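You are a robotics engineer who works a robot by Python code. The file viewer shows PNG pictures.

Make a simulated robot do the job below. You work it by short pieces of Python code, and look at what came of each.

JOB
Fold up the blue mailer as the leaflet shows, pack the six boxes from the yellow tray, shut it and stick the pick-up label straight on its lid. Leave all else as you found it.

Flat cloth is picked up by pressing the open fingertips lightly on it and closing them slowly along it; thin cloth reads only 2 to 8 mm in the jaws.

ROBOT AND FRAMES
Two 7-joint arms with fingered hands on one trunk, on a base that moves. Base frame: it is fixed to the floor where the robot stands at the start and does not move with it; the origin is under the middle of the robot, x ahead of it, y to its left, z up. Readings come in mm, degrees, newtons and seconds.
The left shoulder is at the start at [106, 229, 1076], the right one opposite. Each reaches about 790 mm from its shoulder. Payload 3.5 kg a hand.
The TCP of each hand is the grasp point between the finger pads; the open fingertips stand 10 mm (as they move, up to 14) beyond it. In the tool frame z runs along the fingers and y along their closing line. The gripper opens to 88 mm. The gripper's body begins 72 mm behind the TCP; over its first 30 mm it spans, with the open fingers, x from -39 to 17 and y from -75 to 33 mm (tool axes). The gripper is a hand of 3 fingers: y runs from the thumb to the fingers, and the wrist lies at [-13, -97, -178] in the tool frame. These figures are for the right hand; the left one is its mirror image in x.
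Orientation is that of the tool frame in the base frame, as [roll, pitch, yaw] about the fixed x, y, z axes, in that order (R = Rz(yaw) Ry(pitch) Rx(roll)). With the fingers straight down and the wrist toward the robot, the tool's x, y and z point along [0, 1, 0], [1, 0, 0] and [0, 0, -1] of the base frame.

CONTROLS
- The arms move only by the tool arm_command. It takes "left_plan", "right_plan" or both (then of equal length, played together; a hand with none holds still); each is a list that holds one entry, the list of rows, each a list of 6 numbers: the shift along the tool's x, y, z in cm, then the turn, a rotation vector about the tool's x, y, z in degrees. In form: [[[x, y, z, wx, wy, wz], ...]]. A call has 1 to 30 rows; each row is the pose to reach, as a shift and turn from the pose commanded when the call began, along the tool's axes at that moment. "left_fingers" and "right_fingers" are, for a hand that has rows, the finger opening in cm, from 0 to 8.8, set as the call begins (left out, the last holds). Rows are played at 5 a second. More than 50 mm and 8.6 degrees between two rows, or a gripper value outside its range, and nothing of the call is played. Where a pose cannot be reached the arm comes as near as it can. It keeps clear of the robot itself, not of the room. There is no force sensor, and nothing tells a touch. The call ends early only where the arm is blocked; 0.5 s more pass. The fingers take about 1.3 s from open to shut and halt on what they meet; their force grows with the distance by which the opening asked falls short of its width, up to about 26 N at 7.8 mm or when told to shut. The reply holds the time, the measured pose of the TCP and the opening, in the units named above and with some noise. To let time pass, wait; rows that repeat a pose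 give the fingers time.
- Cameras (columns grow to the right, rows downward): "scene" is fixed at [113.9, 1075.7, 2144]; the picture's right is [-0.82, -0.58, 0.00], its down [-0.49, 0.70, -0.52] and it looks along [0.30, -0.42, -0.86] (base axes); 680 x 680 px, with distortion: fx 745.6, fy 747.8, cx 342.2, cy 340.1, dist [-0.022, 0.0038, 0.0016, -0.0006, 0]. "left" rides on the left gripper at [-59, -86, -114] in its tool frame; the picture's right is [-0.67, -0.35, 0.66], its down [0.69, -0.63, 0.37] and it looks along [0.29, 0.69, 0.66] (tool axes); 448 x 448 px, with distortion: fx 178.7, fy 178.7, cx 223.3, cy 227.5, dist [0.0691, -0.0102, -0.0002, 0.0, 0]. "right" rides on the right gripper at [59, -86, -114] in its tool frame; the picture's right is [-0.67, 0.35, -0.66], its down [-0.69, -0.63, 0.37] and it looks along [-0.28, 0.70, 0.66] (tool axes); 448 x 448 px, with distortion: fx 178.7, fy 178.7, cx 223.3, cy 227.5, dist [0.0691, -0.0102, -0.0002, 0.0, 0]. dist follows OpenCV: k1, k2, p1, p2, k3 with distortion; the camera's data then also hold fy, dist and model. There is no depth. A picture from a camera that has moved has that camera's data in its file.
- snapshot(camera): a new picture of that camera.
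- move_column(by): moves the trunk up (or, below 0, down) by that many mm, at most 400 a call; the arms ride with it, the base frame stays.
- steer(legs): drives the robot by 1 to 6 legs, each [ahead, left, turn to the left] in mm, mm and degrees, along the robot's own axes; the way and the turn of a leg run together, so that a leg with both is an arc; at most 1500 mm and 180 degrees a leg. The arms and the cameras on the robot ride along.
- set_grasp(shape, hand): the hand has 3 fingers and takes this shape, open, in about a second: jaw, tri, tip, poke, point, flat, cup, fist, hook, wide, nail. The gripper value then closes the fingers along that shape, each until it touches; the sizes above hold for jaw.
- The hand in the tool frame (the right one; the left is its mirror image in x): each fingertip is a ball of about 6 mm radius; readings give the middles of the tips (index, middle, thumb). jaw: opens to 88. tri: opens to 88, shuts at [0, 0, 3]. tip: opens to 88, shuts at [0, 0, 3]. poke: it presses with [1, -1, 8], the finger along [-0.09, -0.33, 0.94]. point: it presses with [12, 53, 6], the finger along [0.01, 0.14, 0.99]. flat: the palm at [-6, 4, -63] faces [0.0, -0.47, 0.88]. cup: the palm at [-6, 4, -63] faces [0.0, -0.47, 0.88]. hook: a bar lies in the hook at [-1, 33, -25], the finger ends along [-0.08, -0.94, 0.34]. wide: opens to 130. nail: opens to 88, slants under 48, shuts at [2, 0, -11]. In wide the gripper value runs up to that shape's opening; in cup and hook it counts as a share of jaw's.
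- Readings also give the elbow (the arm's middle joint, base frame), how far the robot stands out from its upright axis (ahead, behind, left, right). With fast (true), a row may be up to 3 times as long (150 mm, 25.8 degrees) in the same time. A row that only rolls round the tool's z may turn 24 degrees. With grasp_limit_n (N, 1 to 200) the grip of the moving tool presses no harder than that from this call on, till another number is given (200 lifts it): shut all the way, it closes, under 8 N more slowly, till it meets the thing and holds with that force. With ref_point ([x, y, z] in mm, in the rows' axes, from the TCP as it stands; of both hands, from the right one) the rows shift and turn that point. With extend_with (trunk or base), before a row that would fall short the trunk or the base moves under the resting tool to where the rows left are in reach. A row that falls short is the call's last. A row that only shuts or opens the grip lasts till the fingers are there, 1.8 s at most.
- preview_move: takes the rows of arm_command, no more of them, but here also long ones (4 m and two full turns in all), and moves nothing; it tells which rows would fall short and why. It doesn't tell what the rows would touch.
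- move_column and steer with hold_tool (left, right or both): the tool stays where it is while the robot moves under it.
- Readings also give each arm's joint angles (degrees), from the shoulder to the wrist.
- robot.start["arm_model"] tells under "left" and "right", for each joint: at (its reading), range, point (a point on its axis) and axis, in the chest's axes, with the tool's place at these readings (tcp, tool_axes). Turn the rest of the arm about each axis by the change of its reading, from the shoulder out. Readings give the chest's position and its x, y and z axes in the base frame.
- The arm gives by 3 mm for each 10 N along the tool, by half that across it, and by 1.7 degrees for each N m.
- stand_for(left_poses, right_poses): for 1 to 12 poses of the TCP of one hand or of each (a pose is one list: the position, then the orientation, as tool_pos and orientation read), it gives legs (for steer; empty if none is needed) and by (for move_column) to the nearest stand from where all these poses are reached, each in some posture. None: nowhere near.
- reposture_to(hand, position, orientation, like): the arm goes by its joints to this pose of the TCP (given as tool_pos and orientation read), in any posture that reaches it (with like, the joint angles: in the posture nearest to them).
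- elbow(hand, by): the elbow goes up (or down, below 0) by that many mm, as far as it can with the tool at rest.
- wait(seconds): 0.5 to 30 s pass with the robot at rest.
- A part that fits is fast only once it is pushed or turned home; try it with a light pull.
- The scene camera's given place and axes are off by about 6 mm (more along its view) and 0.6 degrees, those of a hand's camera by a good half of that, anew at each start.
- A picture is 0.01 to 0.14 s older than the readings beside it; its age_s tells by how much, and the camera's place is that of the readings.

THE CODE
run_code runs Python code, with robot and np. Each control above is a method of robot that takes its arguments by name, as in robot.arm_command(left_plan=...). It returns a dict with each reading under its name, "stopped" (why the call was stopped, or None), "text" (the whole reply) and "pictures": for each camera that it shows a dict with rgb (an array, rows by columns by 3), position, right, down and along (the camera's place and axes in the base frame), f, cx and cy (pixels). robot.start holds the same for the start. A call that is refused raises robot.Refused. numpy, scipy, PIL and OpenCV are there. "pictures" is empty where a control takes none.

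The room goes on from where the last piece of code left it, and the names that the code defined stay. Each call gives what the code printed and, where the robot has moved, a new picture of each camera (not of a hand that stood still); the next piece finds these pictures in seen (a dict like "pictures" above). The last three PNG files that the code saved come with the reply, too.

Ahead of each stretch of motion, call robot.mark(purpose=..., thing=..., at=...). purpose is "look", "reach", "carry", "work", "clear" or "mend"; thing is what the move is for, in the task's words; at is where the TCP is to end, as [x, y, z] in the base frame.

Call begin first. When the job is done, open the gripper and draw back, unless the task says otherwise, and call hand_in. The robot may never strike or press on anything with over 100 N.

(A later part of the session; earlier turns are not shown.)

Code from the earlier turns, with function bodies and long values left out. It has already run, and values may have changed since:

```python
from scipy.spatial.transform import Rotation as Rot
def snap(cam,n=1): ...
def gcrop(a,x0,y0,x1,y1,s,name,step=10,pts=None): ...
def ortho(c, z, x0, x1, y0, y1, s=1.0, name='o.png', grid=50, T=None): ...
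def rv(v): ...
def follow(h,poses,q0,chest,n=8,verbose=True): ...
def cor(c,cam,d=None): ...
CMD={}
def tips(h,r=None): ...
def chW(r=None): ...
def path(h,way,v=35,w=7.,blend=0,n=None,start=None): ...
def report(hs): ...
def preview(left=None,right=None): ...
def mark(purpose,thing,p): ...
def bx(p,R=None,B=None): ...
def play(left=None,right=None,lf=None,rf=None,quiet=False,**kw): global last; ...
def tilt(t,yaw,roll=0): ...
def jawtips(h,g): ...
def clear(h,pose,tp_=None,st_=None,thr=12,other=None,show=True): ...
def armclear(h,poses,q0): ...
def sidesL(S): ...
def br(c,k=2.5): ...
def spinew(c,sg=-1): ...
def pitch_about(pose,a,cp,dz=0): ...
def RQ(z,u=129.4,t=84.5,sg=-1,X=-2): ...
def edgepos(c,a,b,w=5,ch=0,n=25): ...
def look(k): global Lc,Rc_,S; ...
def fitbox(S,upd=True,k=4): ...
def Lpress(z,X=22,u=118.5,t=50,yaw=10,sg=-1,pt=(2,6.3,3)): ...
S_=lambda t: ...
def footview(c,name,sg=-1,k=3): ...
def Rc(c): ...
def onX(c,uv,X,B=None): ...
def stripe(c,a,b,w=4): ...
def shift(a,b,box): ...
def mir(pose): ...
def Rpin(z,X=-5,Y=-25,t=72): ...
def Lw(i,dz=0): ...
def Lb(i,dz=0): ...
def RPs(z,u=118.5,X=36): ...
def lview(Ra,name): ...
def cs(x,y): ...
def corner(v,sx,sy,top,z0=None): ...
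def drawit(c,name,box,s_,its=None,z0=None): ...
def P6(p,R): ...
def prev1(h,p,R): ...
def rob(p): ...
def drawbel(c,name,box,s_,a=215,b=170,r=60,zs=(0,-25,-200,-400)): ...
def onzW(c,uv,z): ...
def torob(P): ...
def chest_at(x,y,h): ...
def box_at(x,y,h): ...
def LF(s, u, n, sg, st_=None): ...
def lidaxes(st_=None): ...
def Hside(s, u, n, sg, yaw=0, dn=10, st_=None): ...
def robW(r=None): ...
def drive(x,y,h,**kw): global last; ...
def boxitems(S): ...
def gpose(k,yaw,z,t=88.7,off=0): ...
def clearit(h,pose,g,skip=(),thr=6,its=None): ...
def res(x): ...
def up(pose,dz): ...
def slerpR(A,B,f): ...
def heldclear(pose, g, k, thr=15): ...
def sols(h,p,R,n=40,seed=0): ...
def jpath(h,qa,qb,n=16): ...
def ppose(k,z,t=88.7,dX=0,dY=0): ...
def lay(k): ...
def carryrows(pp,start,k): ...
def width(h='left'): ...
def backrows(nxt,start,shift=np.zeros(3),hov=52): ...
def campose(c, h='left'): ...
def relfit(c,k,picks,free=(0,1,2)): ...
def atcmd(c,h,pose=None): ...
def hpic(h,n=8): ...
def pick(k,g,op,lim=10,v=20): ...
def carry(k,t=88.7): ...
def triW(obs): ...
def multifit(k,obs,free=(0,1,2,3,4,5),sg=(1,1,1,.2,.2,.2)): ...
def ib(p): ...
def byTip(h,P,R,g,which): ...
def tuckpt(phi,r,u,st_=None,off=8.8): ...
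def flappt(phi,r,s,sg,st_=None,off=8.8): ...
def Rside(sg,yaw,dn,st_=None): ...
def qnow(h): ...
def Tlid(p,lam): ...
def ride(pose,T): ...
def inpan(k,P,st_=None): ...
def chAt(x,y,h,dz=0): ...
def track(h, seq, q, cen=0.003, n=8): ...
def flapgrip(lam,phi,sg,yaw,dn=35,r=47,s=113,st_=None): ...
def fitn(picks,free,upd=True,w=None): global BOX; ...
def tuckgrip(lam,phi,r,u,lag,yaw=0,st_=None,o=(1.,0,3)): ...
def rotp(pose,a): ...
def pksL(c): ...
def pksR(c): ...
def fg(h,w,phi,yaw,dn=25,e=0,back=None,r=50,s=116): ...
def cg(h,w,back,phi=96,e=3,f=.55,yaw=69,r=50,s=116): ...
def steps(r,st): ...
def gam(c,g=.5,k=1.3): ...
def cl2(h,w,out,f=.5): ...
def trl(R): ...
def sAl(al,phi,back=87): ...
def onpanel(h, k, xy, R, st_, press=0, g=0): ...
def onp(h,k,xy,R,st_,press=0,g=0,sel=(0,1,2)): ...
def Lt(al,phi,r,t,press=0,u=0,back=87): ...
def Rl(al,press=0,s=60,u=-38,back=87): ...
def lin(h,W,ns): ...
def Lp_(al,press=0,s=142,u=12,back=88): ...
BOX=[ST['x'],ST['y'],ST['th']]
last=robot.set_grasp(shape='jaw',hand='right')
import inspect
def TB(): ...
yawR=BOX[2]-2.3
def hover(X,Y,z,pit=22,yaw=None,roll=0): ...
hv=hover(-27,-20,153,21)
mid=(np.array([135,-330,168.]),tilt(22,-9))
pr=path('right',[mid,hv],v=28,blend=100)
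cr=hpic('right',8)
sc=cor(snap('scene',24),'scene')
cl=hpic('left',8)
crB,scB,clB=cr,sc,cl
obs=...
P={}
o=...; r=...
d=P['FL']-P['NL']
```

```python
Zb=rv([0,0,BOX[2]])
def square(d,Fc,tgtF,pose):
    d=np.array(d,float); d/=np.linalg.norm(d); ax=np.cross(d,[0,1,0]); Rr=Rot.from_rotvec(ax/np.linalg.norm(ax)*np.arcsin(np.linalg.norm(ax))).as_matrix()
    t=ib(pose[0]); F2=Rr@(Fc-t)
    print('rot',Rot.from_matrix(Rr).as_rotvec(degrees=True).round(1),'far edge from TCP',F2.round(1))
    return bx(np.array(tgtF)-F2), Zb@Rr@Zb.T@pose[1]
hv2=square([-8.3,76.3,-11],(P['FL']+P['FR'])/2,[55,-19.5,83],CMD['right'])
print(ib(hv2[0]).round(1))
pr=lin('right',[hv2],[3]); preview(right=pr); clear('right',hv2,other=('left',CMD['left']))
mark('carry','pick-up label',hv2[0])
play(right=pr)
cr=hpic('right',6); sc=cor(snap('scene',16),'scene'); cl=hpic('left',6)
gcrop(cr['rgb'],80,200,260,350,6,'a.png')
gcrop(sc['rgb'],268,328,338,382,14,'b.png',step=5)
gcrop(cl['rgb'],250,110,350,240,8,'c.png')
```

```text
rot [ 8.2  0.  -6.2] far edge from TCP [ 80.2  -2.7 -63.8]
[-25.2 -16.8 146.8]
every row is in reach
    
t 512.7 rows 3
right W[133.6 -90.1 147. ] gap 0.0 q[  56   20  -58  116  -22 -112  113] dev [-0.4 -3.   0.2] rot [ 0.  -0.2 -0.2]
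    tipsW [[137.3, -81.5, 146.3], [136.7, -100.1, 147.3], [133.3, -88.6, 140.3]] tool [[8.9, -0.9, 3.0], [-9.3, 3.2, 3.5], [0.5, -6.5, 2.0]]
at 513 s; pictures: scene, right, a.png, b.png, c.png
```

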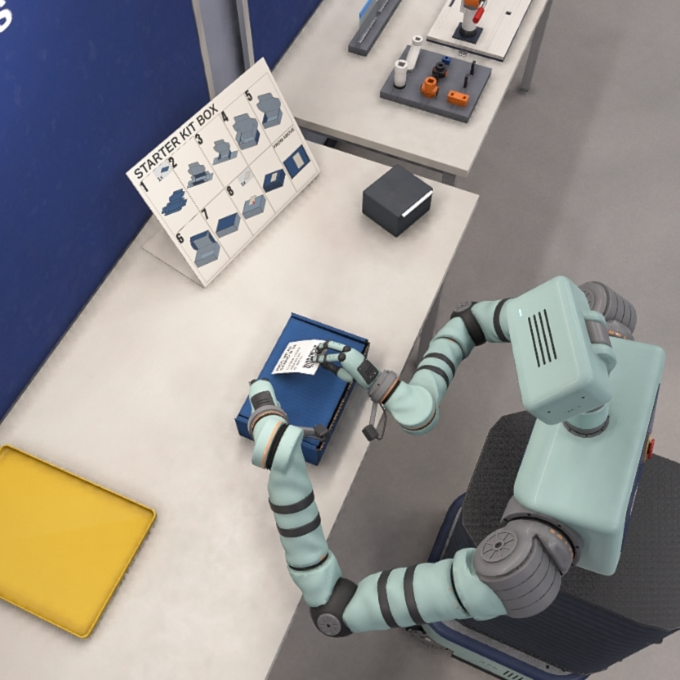

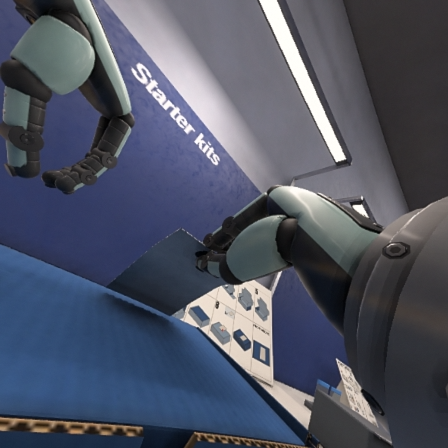

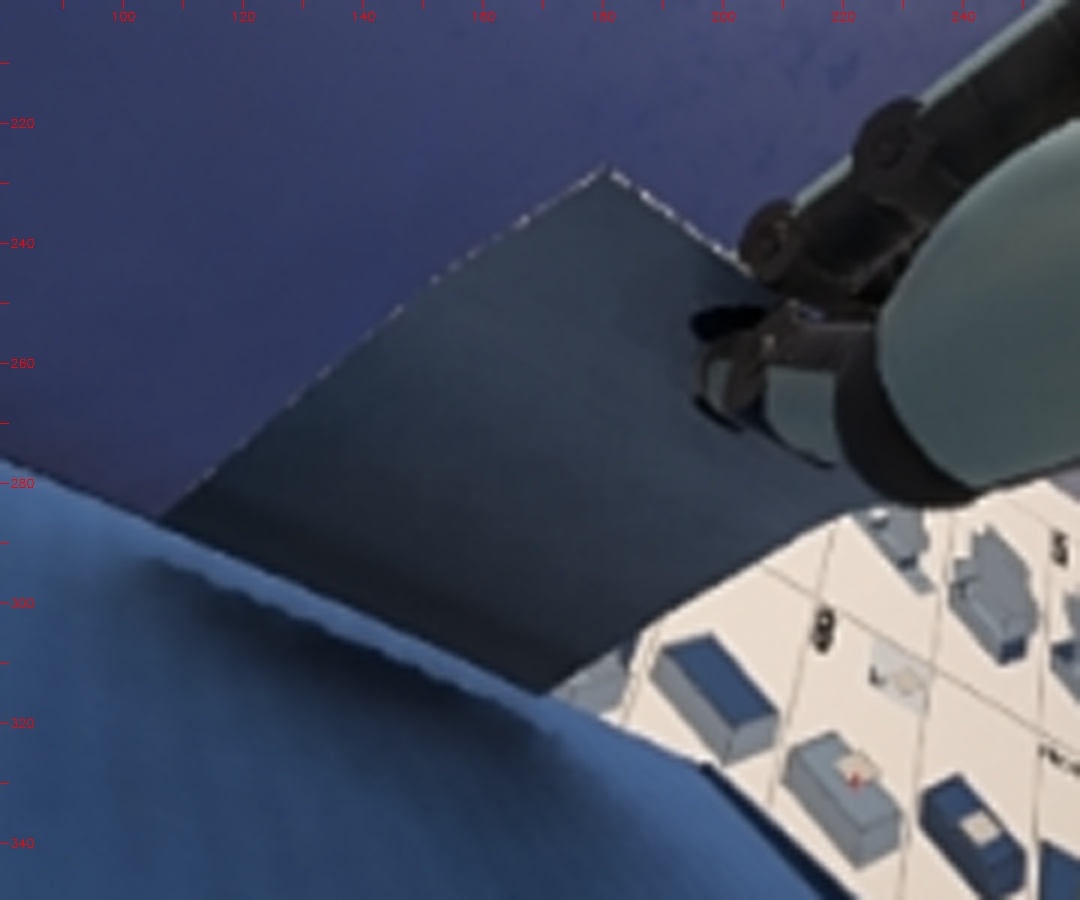

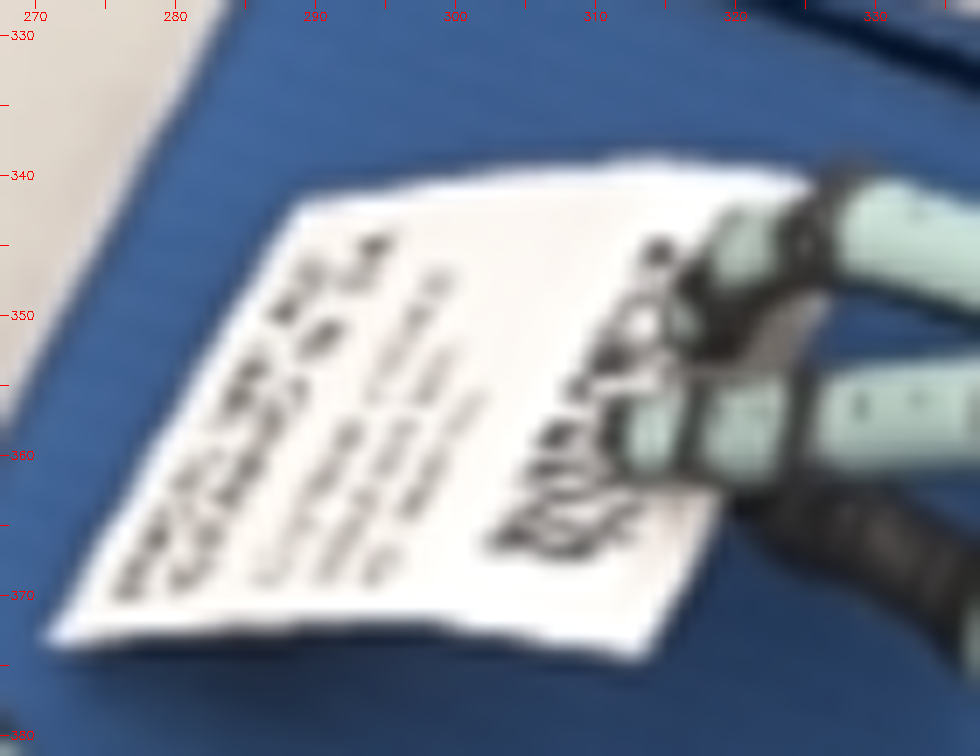

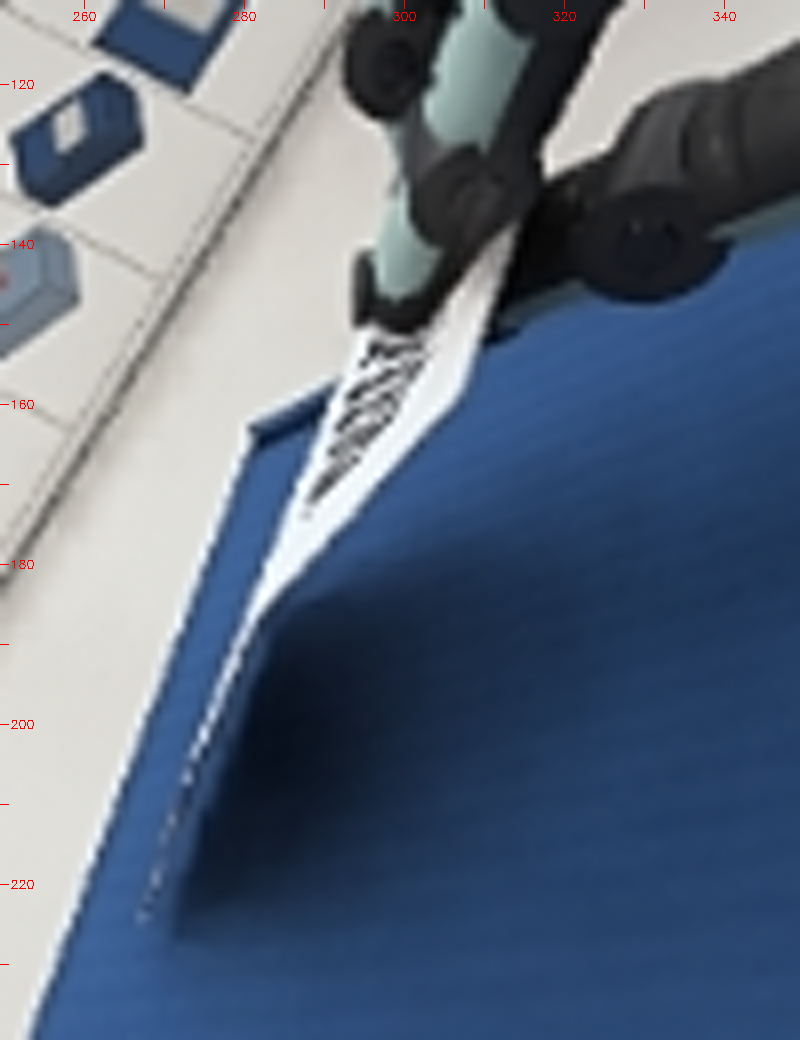

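```python
crC,scC,clC=cr,sc,cl
obs={'FL':[(crC,(105,286.7)),(scC,(270.8,373.5)),(clC,(267,224.5))],'FR':[(crC,(170.5,315.4)),(scC,(288.8,342))],'NL':[(crC,(180.2,227.6)),(scC,(313.5,374.6)),(clC,(307.5,160))]}
P={}
for k,o in obs.items():
    X,r=triW(o); P[k]=ib(X); print(k,P[k].round(1),r)
d=P['FL']-P['FR']; print(np.linalg.norm(d),np.degrees(np.arctan2(-d[0],d[1])),d)
d=P['FL']-P['NL']; print(np.linalg.norm(d),np.degrees(np.arctan2(d[1],d[0])),d)
ortho(scC,83.5,-10,100,-90,50,7,'a.png',grid=20,T=TB())
# left hand press poses
for yaw in (-50,-65,-80,-90):
  for t in (60,72):
    R=tilt(t,yaw,-5); tp=jawtips('left',8)@R.T
    pose=(bx([36,-20,84])-tp[tp[:,2].argmin()],R)
    print(yaw,t,tp.round(1).tolist())
    clear('left',pose,8,other=('right',(bx([-40,-17,110]),CMD['right'][1])),thr=3)
    o=follow('left',[(str(i),p,R_) for i,(p,R_) in enumerate(path('left',[pose],v=15,w=4))],qnow('left'),chW(),verbose=False); print('     ',o[-1][1].round(),o[-1][2:])
```

```text
FL [55.4 18.6 83.1] [1.3 0.6 1.4]
FR [ 54.1 -57.6  83.5] [0.3 0.1]
NL [-35.8  21.7 148.9] [1.4 0.8 2.3]
76.20209970860384 -1.000762484243475 [ 1.33 76.19 -0.4 ]
112.55811832115886 -1.9549094724630773 [ 91.27  -3.12 -65.8 ]
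-50 60 [[3.8, -10.9, 2.8], [13.8, -1.1, 2.1], [-5.8, 5.5, -6.9]]
    thbT-lid 1, thb-lid 2, cam-OTHER palm 11
      [ 68.  39. -45. 101.  54. -50.  42.] (np.float64(0.0003474274100484189), np.float64(4.668744701443853e-05))
-50 72 [[4.0, -11.1, 0.5], [13.9, -1.3, 0.1], [-6.6, 6.4, -5.1]]
    thbT-lid 1, cam-OTHER idx 9
      [ 78.  39. -50.  96.  68. -62.  44.] (np.float64(0.0003164951215613758), np.float64(8.668228416757944e-05))
-65 60 [[0.8, -11.5, 2.8], [13.0, -4.6, 2.1], [-4.1, 6.8, -6.9]]
    thbT-lid 1, thb-lid 2
      [ 68.  37. -40.  93.  84. -48.   6.] (np.float64(0.0004953645460287147), np.float64(0.00020020772105992449))
-65 72 [[1.0, -11.8, 0.5], [13.1, -4.8, 0.1], [-4.7, 7.9, -5.1]]
    thbT-lid 1, cam-OTHER idx 39
      [ 75.  36. -42.  89.  87. -62.  14.] (np.float64(0.0004679336557517593), np.float64(0.000196611195400487))
-80 60 [[-2.2, -11.3, 2.8], [11.4, -7.8, 2.1], [-2.3, 7.6, -6.9]]
    thbT-lid 1, thb-lid 2
      [ 64.  23. -19.  80. 102. -75. -16.] (np.float64(0.0008689099671527448), np.float64(0.00037576251183362954))
-80 72 [[-2.1, -11.6, 0.5], [11.4, -8.1, 0.1], [-2.5, 8.8, -5.1]]
    thbT-lid 1
      [ 72.  26. -28.  78. 101. -80.  -7.] (np.float64(0.000828211107853021), np.float64(0.00035233365841703696))
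-90 60 [[-4.1, -10.8, 2.8], [9.9, -9.7, 2.1], [-0.9, 7.9, -6.9]]
    thbT-lid 1, thb-lid 2
      [ 67.  16. -11.  70. 109. -91. -23.] (np.float64(0.0011896601791531634), np.float64(0.0005439340610382872))
-90 72 [[-4.1, -11.1, 0.5], [9.9, -9.9, 0.1], [-0.9, 9.1, -5.1]]
    thbT-lid 1
      [ 73.  20. -20.  70. 108. -93. -16.] (np.float64(0.0011831459781188945), np.float64(0.0005009933624981645))
at 513 s; pictures: a.png
```

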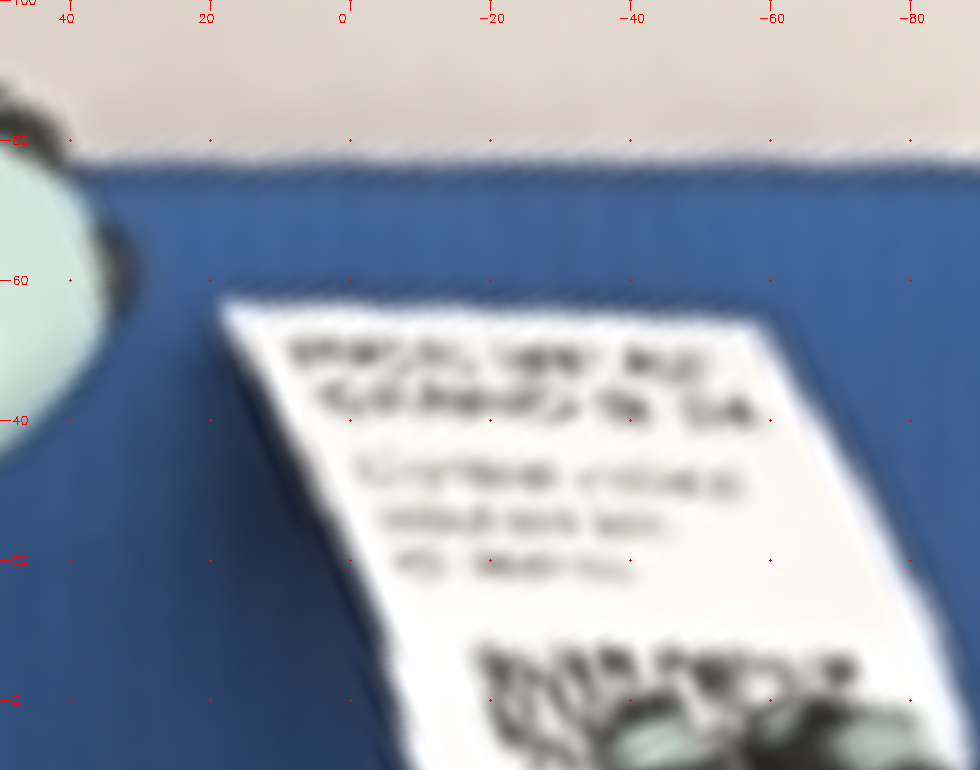

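```python
Rz=rv([0,0,1.7]); t0=ib(CMD['right'][0]); Fc=np.array([55,-19.5,83.3]); off=Rz@(Fc-t0)
Rl=Rz@CMD['right'][1]; print(off)
Fx=55.5
def layp(h,dx): return bx([Fx-dx,-19.5-off[1],76+h]),Rl
pr=[layp(-off[2]+4,off[0]),layp(-off[2],off[0])]+[layp(h,dx+off[0]-80.2) for h,dx in((56,86),(47,91.5),(38.5,95.5),(31,98),(27,99))]
preview(right=pr); clear('right',pr[-1],thr=15)
mark('carry','pick-up label',pr[-1][0])
play(right=pr)
cr=hpic('right',6); sc=cor(snap('scene',24),'scene'); cl=hpic('left',6)
gcrop(cr['rgb'],80,180,280,350,5,'a.png')
ortho(sc,76.5,-90,100,-130,70,5,'b.png',grid=20,T=TB())
ortho(cl,76.5,-90,100,-130,70,5,'c.png',grid=20,T=TB())
```

```text
[ 80.2   -0.35 -63.47]
every row is in reach
    thb-lid 8, thb-tuck 10, thb-front 10, thbT-lid 14
t 514.5 rows 7
right W[115.  -92.6 101.4] gap 0.0 q[  52   22  -64  116  -27 -112  118] dev [-0.8 -2.9 -1.6] rot [-0.1 -0.2 -0.3]
    tipsW [[118.4, -83.8, 100.7], [118.3, -102.5, 101.7], [114.9, -89.8, 95.0]] tool [[8.9, -0.9, 3.0], [-9.3, 3.2, 3.5], [1.8, -6.3, 2.1]]
at 514 s; pictures: scene, right, a.png, b.png, c.png
```

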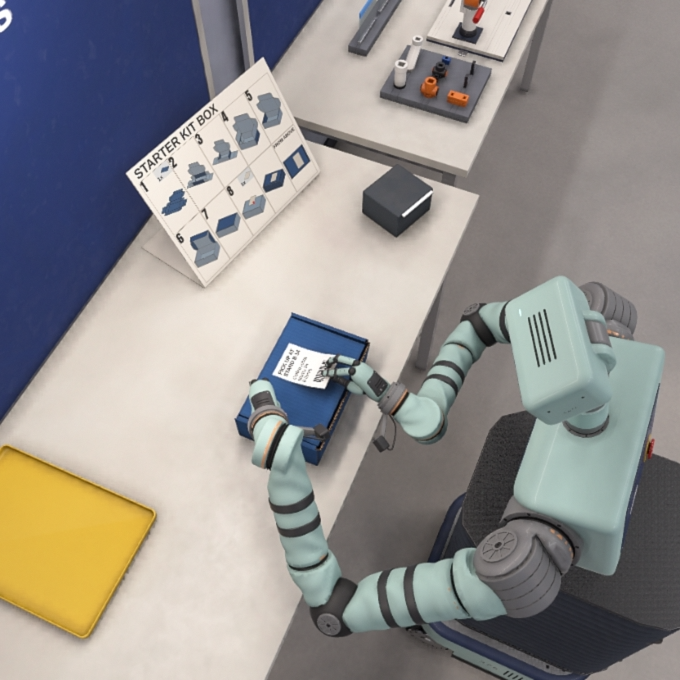

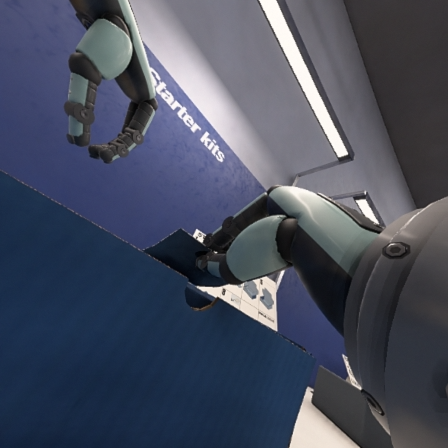

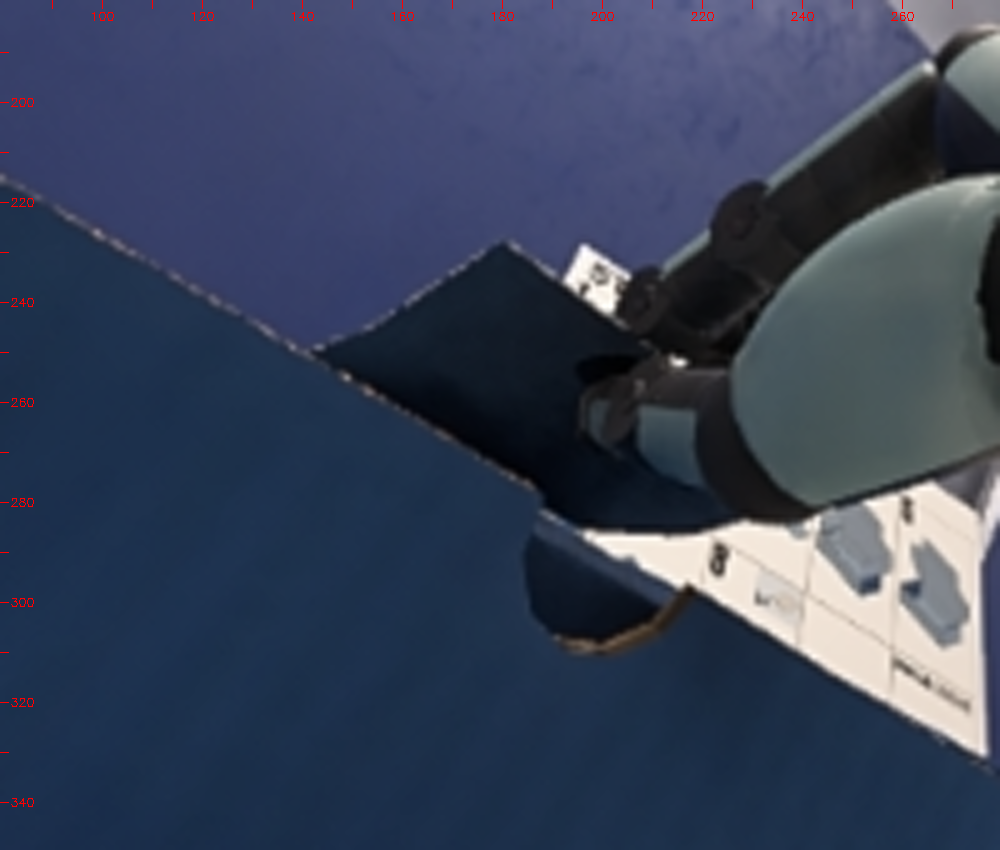

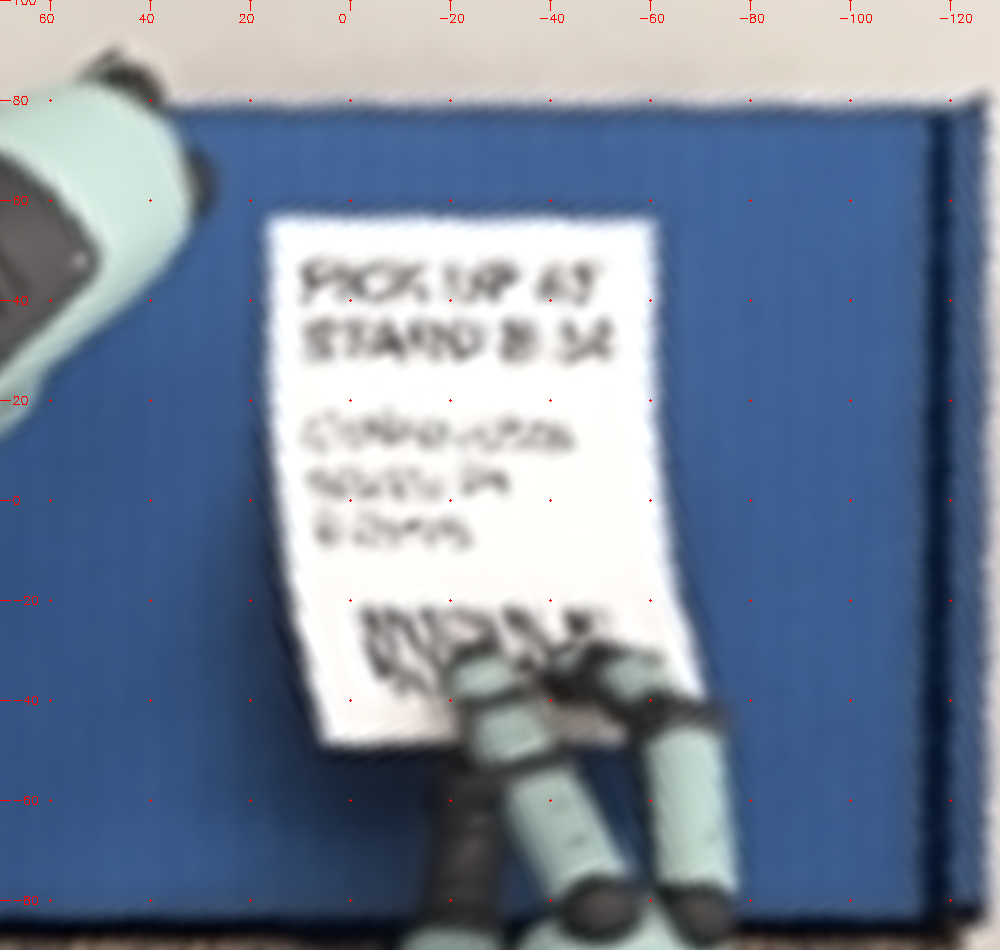

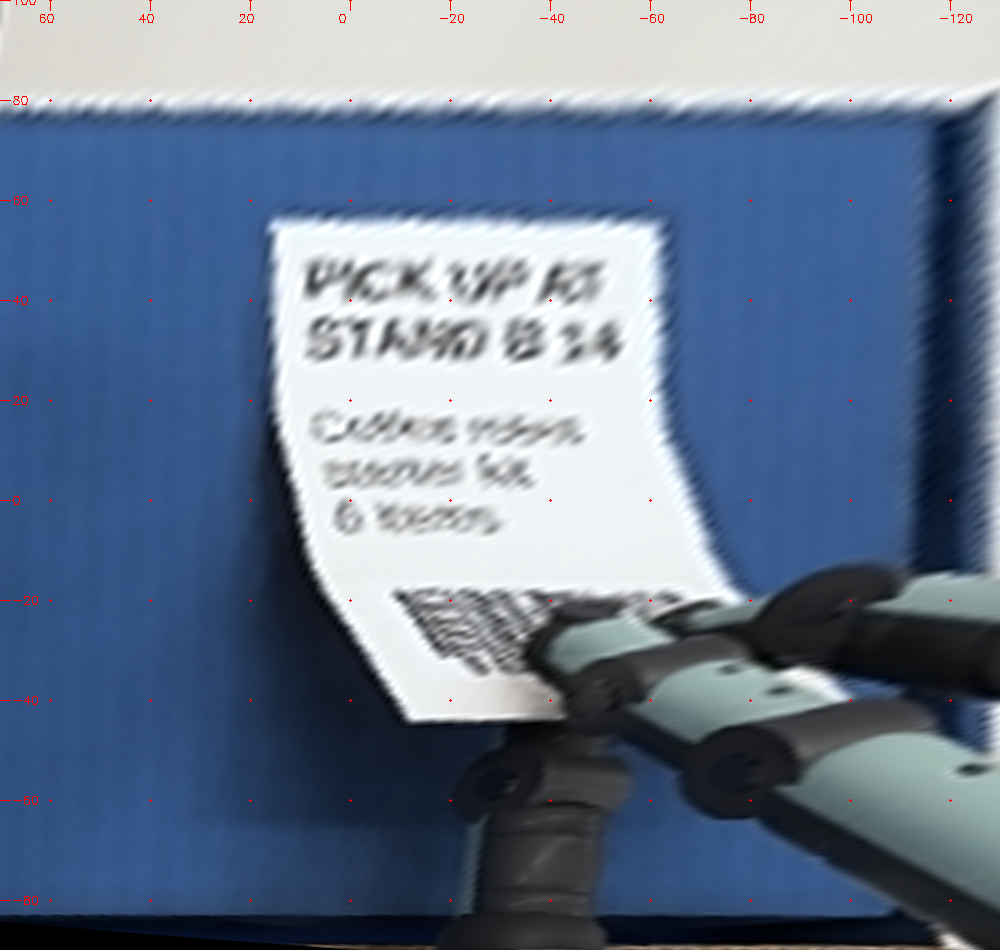

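```python
print(last['left_fingertips'])
RL=tilt(88,-90+BOX[2],0)
def lw(X,g,press,Y=-22,R=RL):
    tp=jawtips('left',g)@R.T; zl=75.3+X*0.012
    c=np.array([tp[:2,0].mean()*.5+tp[2,0]*.5,tp[:2,1].mean()*.5+tp[2,1]*.5,tp[:,2].min()])
    return bx([X,Y,zl+7.3-press])-c,R
print((jawtips('left',8)@RL.T).round(1),(jawtips('left',48)@RL.T).round(1))
pl=path('left',[(lw(42,8,0)[0]+[0,12,26],RL),lw(42,8,-7)],v=22,w=6,blend=18)+lin2 if False else None
pl=path('left',[(lw(42,8,0)[0]+[0,8,26],RL),lw(42,8,-6)],v=22,w=6,blend=18)+[lw(42,8,-2),lw(42,8,1),lw(42,8,3)]
print(len(pl)); preview(left=pl+[lw(X,8,3) for X in (20,0,-25,-52)])
for p in pl[::2]+[pl[-1]]: clear('left',p,8,other=('right',CMD['right']),thr=4)
o=follow('left',[(str(i),p,R_) for i,(p,R_) in enumerate(pl+[lw(X,8,3) for X in (20,0,-25,-52)])],qnow('left'),chW(),verbose=False)
for nm,q,e,a in o[::3]+o[-1:]: print(nm,q.round(),round(e,1),round(a,1))
```

```text
[[-5.6, 10.1, 4.1], [8.5, 9.9, 2.9], [0.1, -11.8, 3.1]]
[[ -4.9 -10.5  -2.6]
 [  9.1 -10.3  -2.6]
 [ -0.1  10.2  -2.4]] [[ -4.6 -30.4  -1.9]
 [  9.4 -30.3  -1.9]
 [ -0.4  30.2  -3.1]]
13
every row is in reach
    
    
    
    
    
    midT-lid 2, idxT-lid 2, thbT-lid 2
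    midT-lid -3, idxT-lid -3, thbT-lid -3, mid-lid 0, idx-lid 0, thb-lid 0
    midT-lid -3, idxT-lid -3, thbT-lid -3, mid-lid 0, idx-lid 0, thb-lid 0
0 [ 70.  56. -36. 105.  89. -67.  30.] 0.0 0.0
3 [ 75.  44. -35.  92. 102. -79.  11.] 0.0 0.0
6 [ 81.  29. -31.  73. 110. -97.  -3.] 0.0 0.0
9 [  84.   21.  -30.   62.  110. -102.  -12.] 0.0 0.0
12 [  83.   21.  -30.   62.  110. -102.  -13.] 0.0 0.0
15 [ 79.  31. -40.  85. 112. -93.  -1.] 0.0 0.0
16 [ 78.  35. -44.  93. 112. -89.   3.] 0.0 0.0
at 514 s; pictures: scene
```

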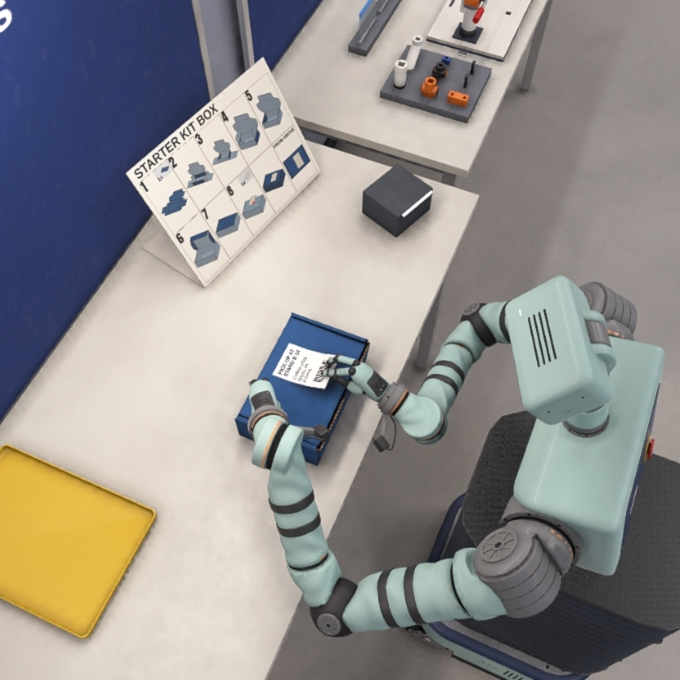

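```python
mark('work','pick-up label',pl[-1][0])
play(left=pl)
cl=hpic('left',6); sc=cor(snap('scene',12),'scene')
ortho(sc,76.5,-100,100,-140,140,3.5,'b.png',grid=20,T=TB())
ortho(cl,76.5,-100,100,-140,140,3.5,'c.png',grid=20,T=TB())
print(ib(tips('left')[0]).round(1),ib(tips('left')[1]).round(1),ib(tips('left')[2]).round(1))
```

```text
t 517.6 rows 13
left W[200.1 -89.6  88.3] gap 8.1 q[  82   19  -25   63  107 -106  -10] dev [-0.2  1.8  5.5] rot [ 0.3 -0.2  0.3]
    tipsW [[194.7, -99.9, 84.4], [208.8, -99.5, 85.7], [200.0, -79.1, 86.3]] tool [[-5.6, 10.1, 4.1], [8.5, 9.9, 2.9], [0.1, -10.6, 1.6]]
[ 35.3 -30.4  84.4] [ 49.4 -30.1  85.7] [40.9 -9.6 86.3]
at 518 s; pictures: scene, left, b.png, c.png
```

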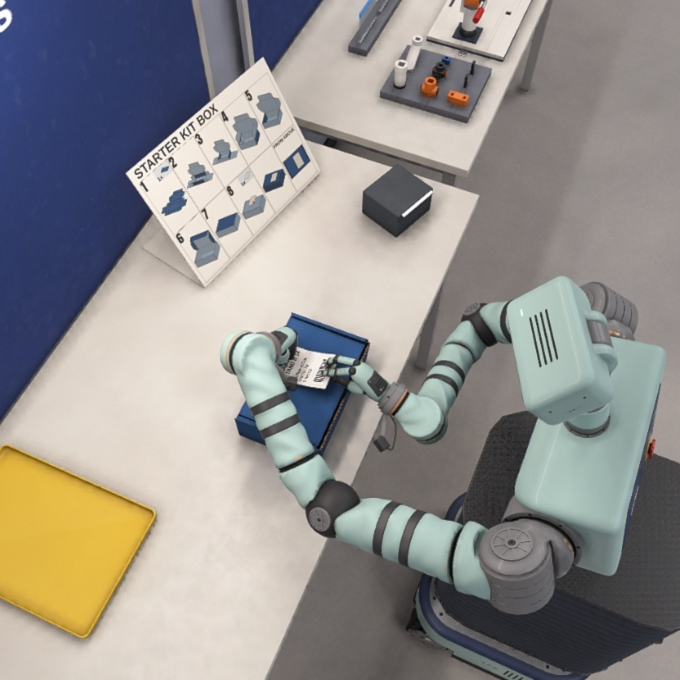

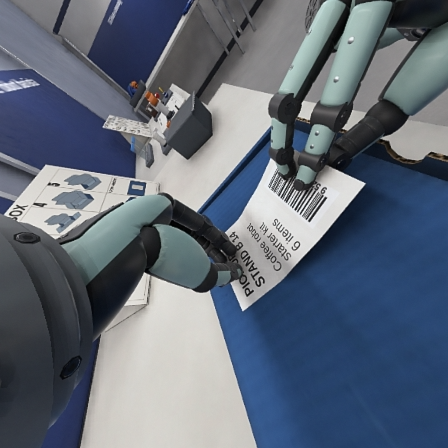

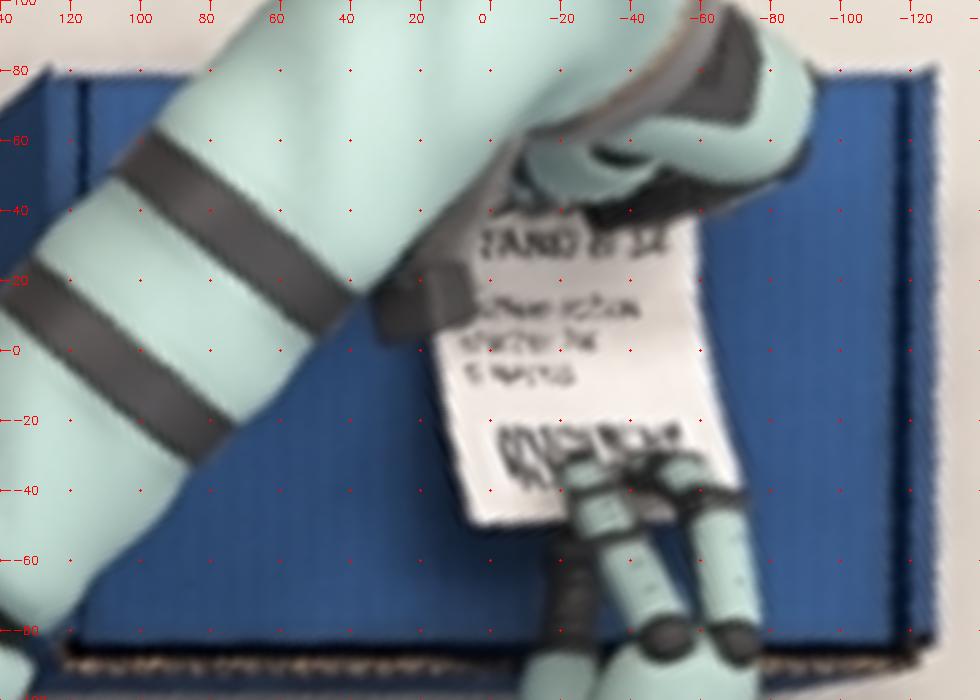

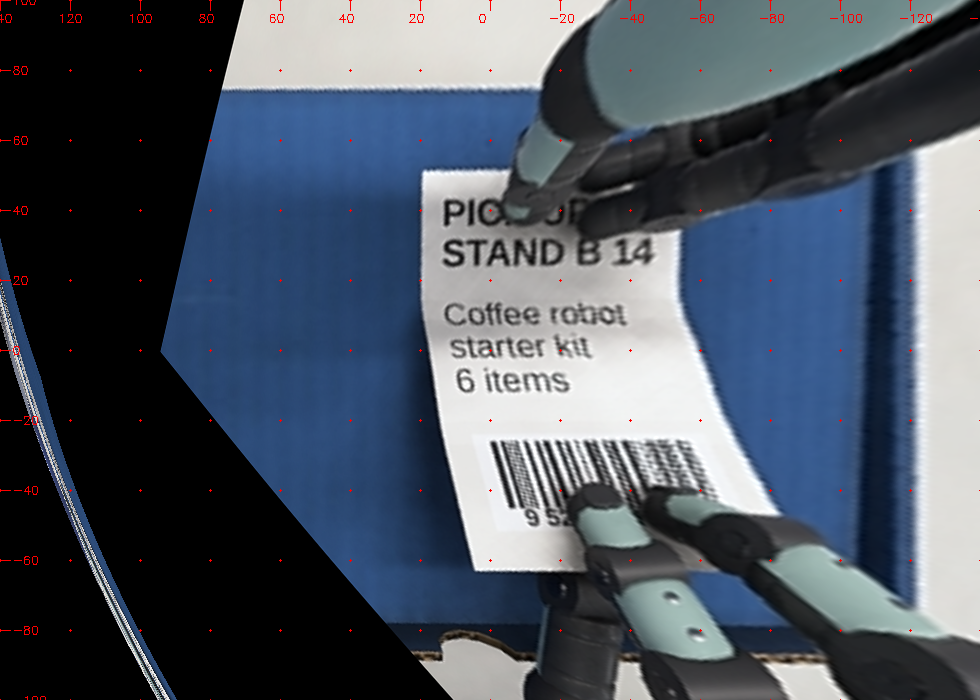

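```python
p0,R0=CMD['right']; ex=rv([0,0,BOX[2]])@np.array([1.,0,0])
pr=[(p0+[0,0,2],R0),(p0+[0,0,3]-2*ex,R0),(p0+[0,0,3]-9*ex,R0),(p0+[0,0,3]-19*ex,R0),(p0+[0,0,3]-29*ex,R0),(p0+[0,0,4]-36*ex,R0)]
preview(right=pr)
for p in pr: clear('right',p,12,thr=12)
mark('clear','pick-up label',pr[-1][0])
play(right=pr,rf=12)
cl=hpic('left',6); sc=cor(snap('scene',12),'scene')
ortho(sc,76.5,-100,100,-140,140,3.5,'b.png',grid=20,T=TB())
gcrop(cl['rgb'],200,60,448,330,4,'c.png')
```

```text
every row is in reach
    thb-lid 6, thb-front 9, thb-tuck 9, thbT-lid 11
    thb-lid 7, thb-front 9, thb-tuck 10, thbT-lid 12
    thb-lid 7, thb-front 8, thb-tuck 9, thbT-lid 12
    thb-lid 7, thb-front 7, thb-tuck 8, thbT-lid 12
    thb-front 7, thb-lid 10, thb-tuck 11
    thb-front 10
t 520.0 rows 6
right W[ 79.4 -92.6 108.5] gap 14.4 q[  48   21  -65  121  -29 -115  115] dev [-0.3 -2.5  1.5] rot [ 0.  -0.2 -0.3]
    tipsW [[87.0, -90.7, 119.1], [84.3, -103.8, 117.3], [76.8, -90.2, 93.4]] tool [[4.2, 12.1, 3.1], [-9.2, 11.8, 1.9], [-0.1, -15.2, 2.9]]
at 520 s; pictures: scene, right, b.png, c.png
```

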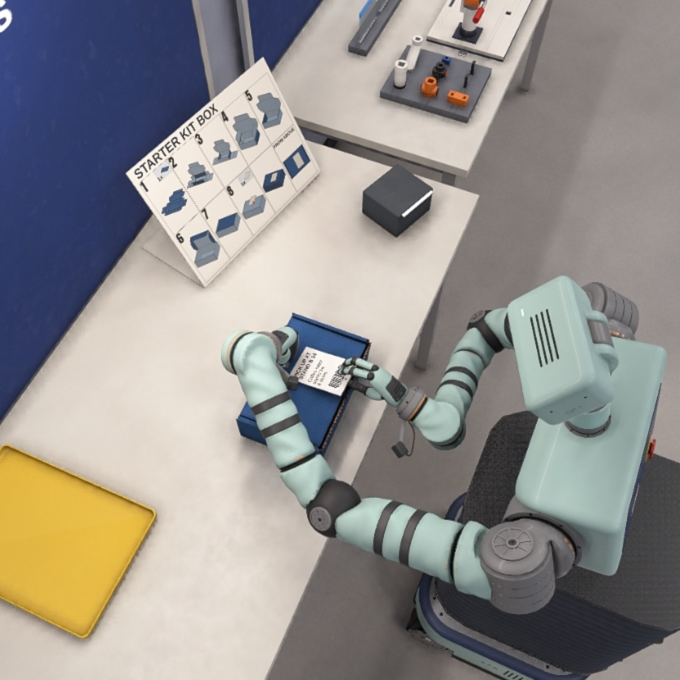

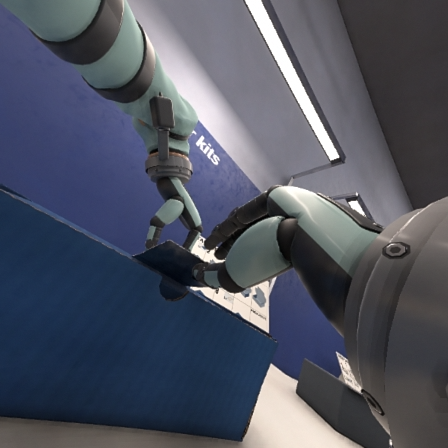

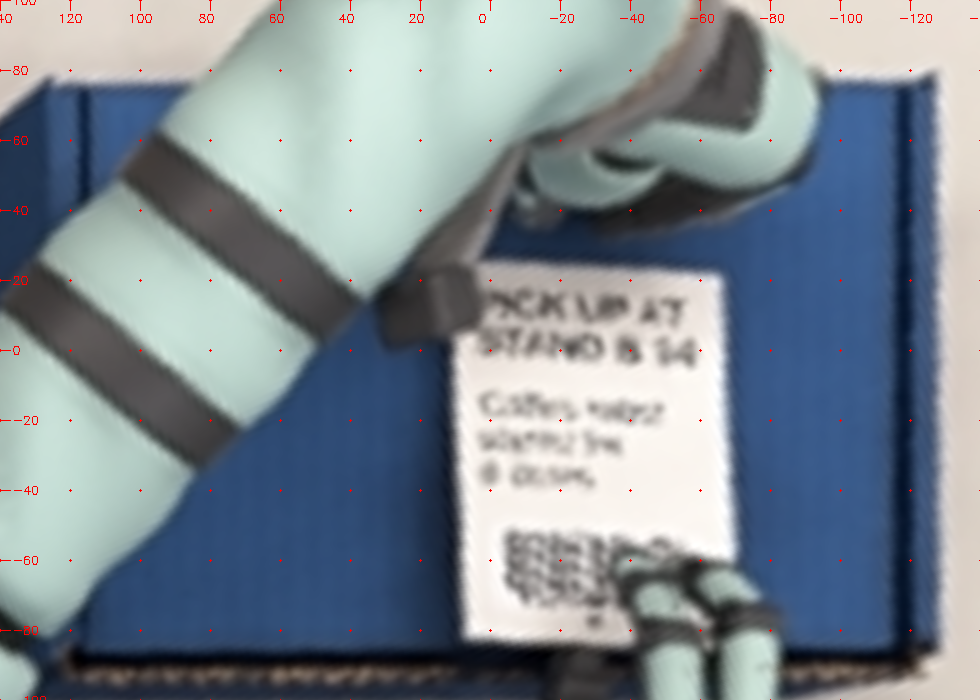

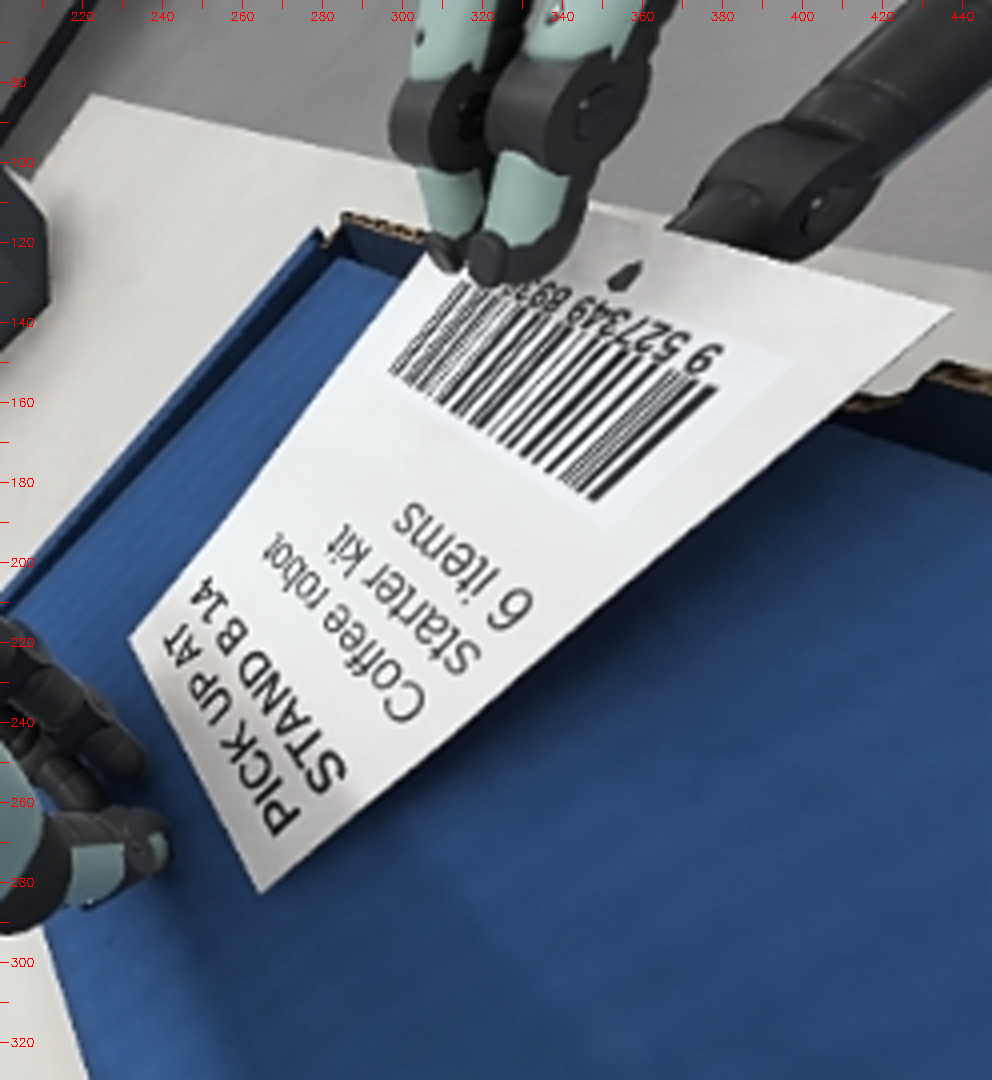

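```python
cr=hpic('right',24); cl=hpic('left',16)
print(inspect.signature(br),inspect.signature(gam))
g=(255*(cr['rgb']/255.)**0.45).astype(np.uint8)
gcrop(g,150,230,250,310,11,'a.png',step=5)
g=(255*(cl['rgb']/255.)**0.7).astype(np.uint8)
gcrop(g,320,90,420,160,11,'b.png',step=5)
g=(255*(crC['rgb']/255.)**0.45).astype(np.uint8)
gcrop(g,150,220,250,300,11,'c.png',step=5)
report(['left','right'])
```

```text
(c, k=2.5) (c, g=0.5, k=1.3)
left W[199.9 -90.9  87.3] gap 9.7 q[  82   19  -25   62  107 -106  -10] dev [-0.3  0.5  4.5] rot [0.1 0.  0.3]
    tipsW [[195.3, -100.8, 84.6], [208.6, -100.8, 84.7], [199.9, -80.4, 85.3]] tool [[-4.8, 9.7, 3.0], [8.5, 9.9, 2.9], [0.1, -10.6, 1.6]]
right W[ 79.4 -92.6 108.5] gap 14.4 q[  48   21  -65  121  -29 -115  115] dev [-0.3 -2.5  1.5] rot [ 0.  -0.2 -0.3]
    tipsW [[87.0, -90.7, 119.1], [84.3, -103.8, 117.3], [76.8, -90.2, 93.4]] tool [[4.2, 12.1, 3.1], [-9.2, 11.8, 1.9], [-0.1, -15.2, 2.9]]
at 520 s; pictures: a.png, b.png, c.png
```

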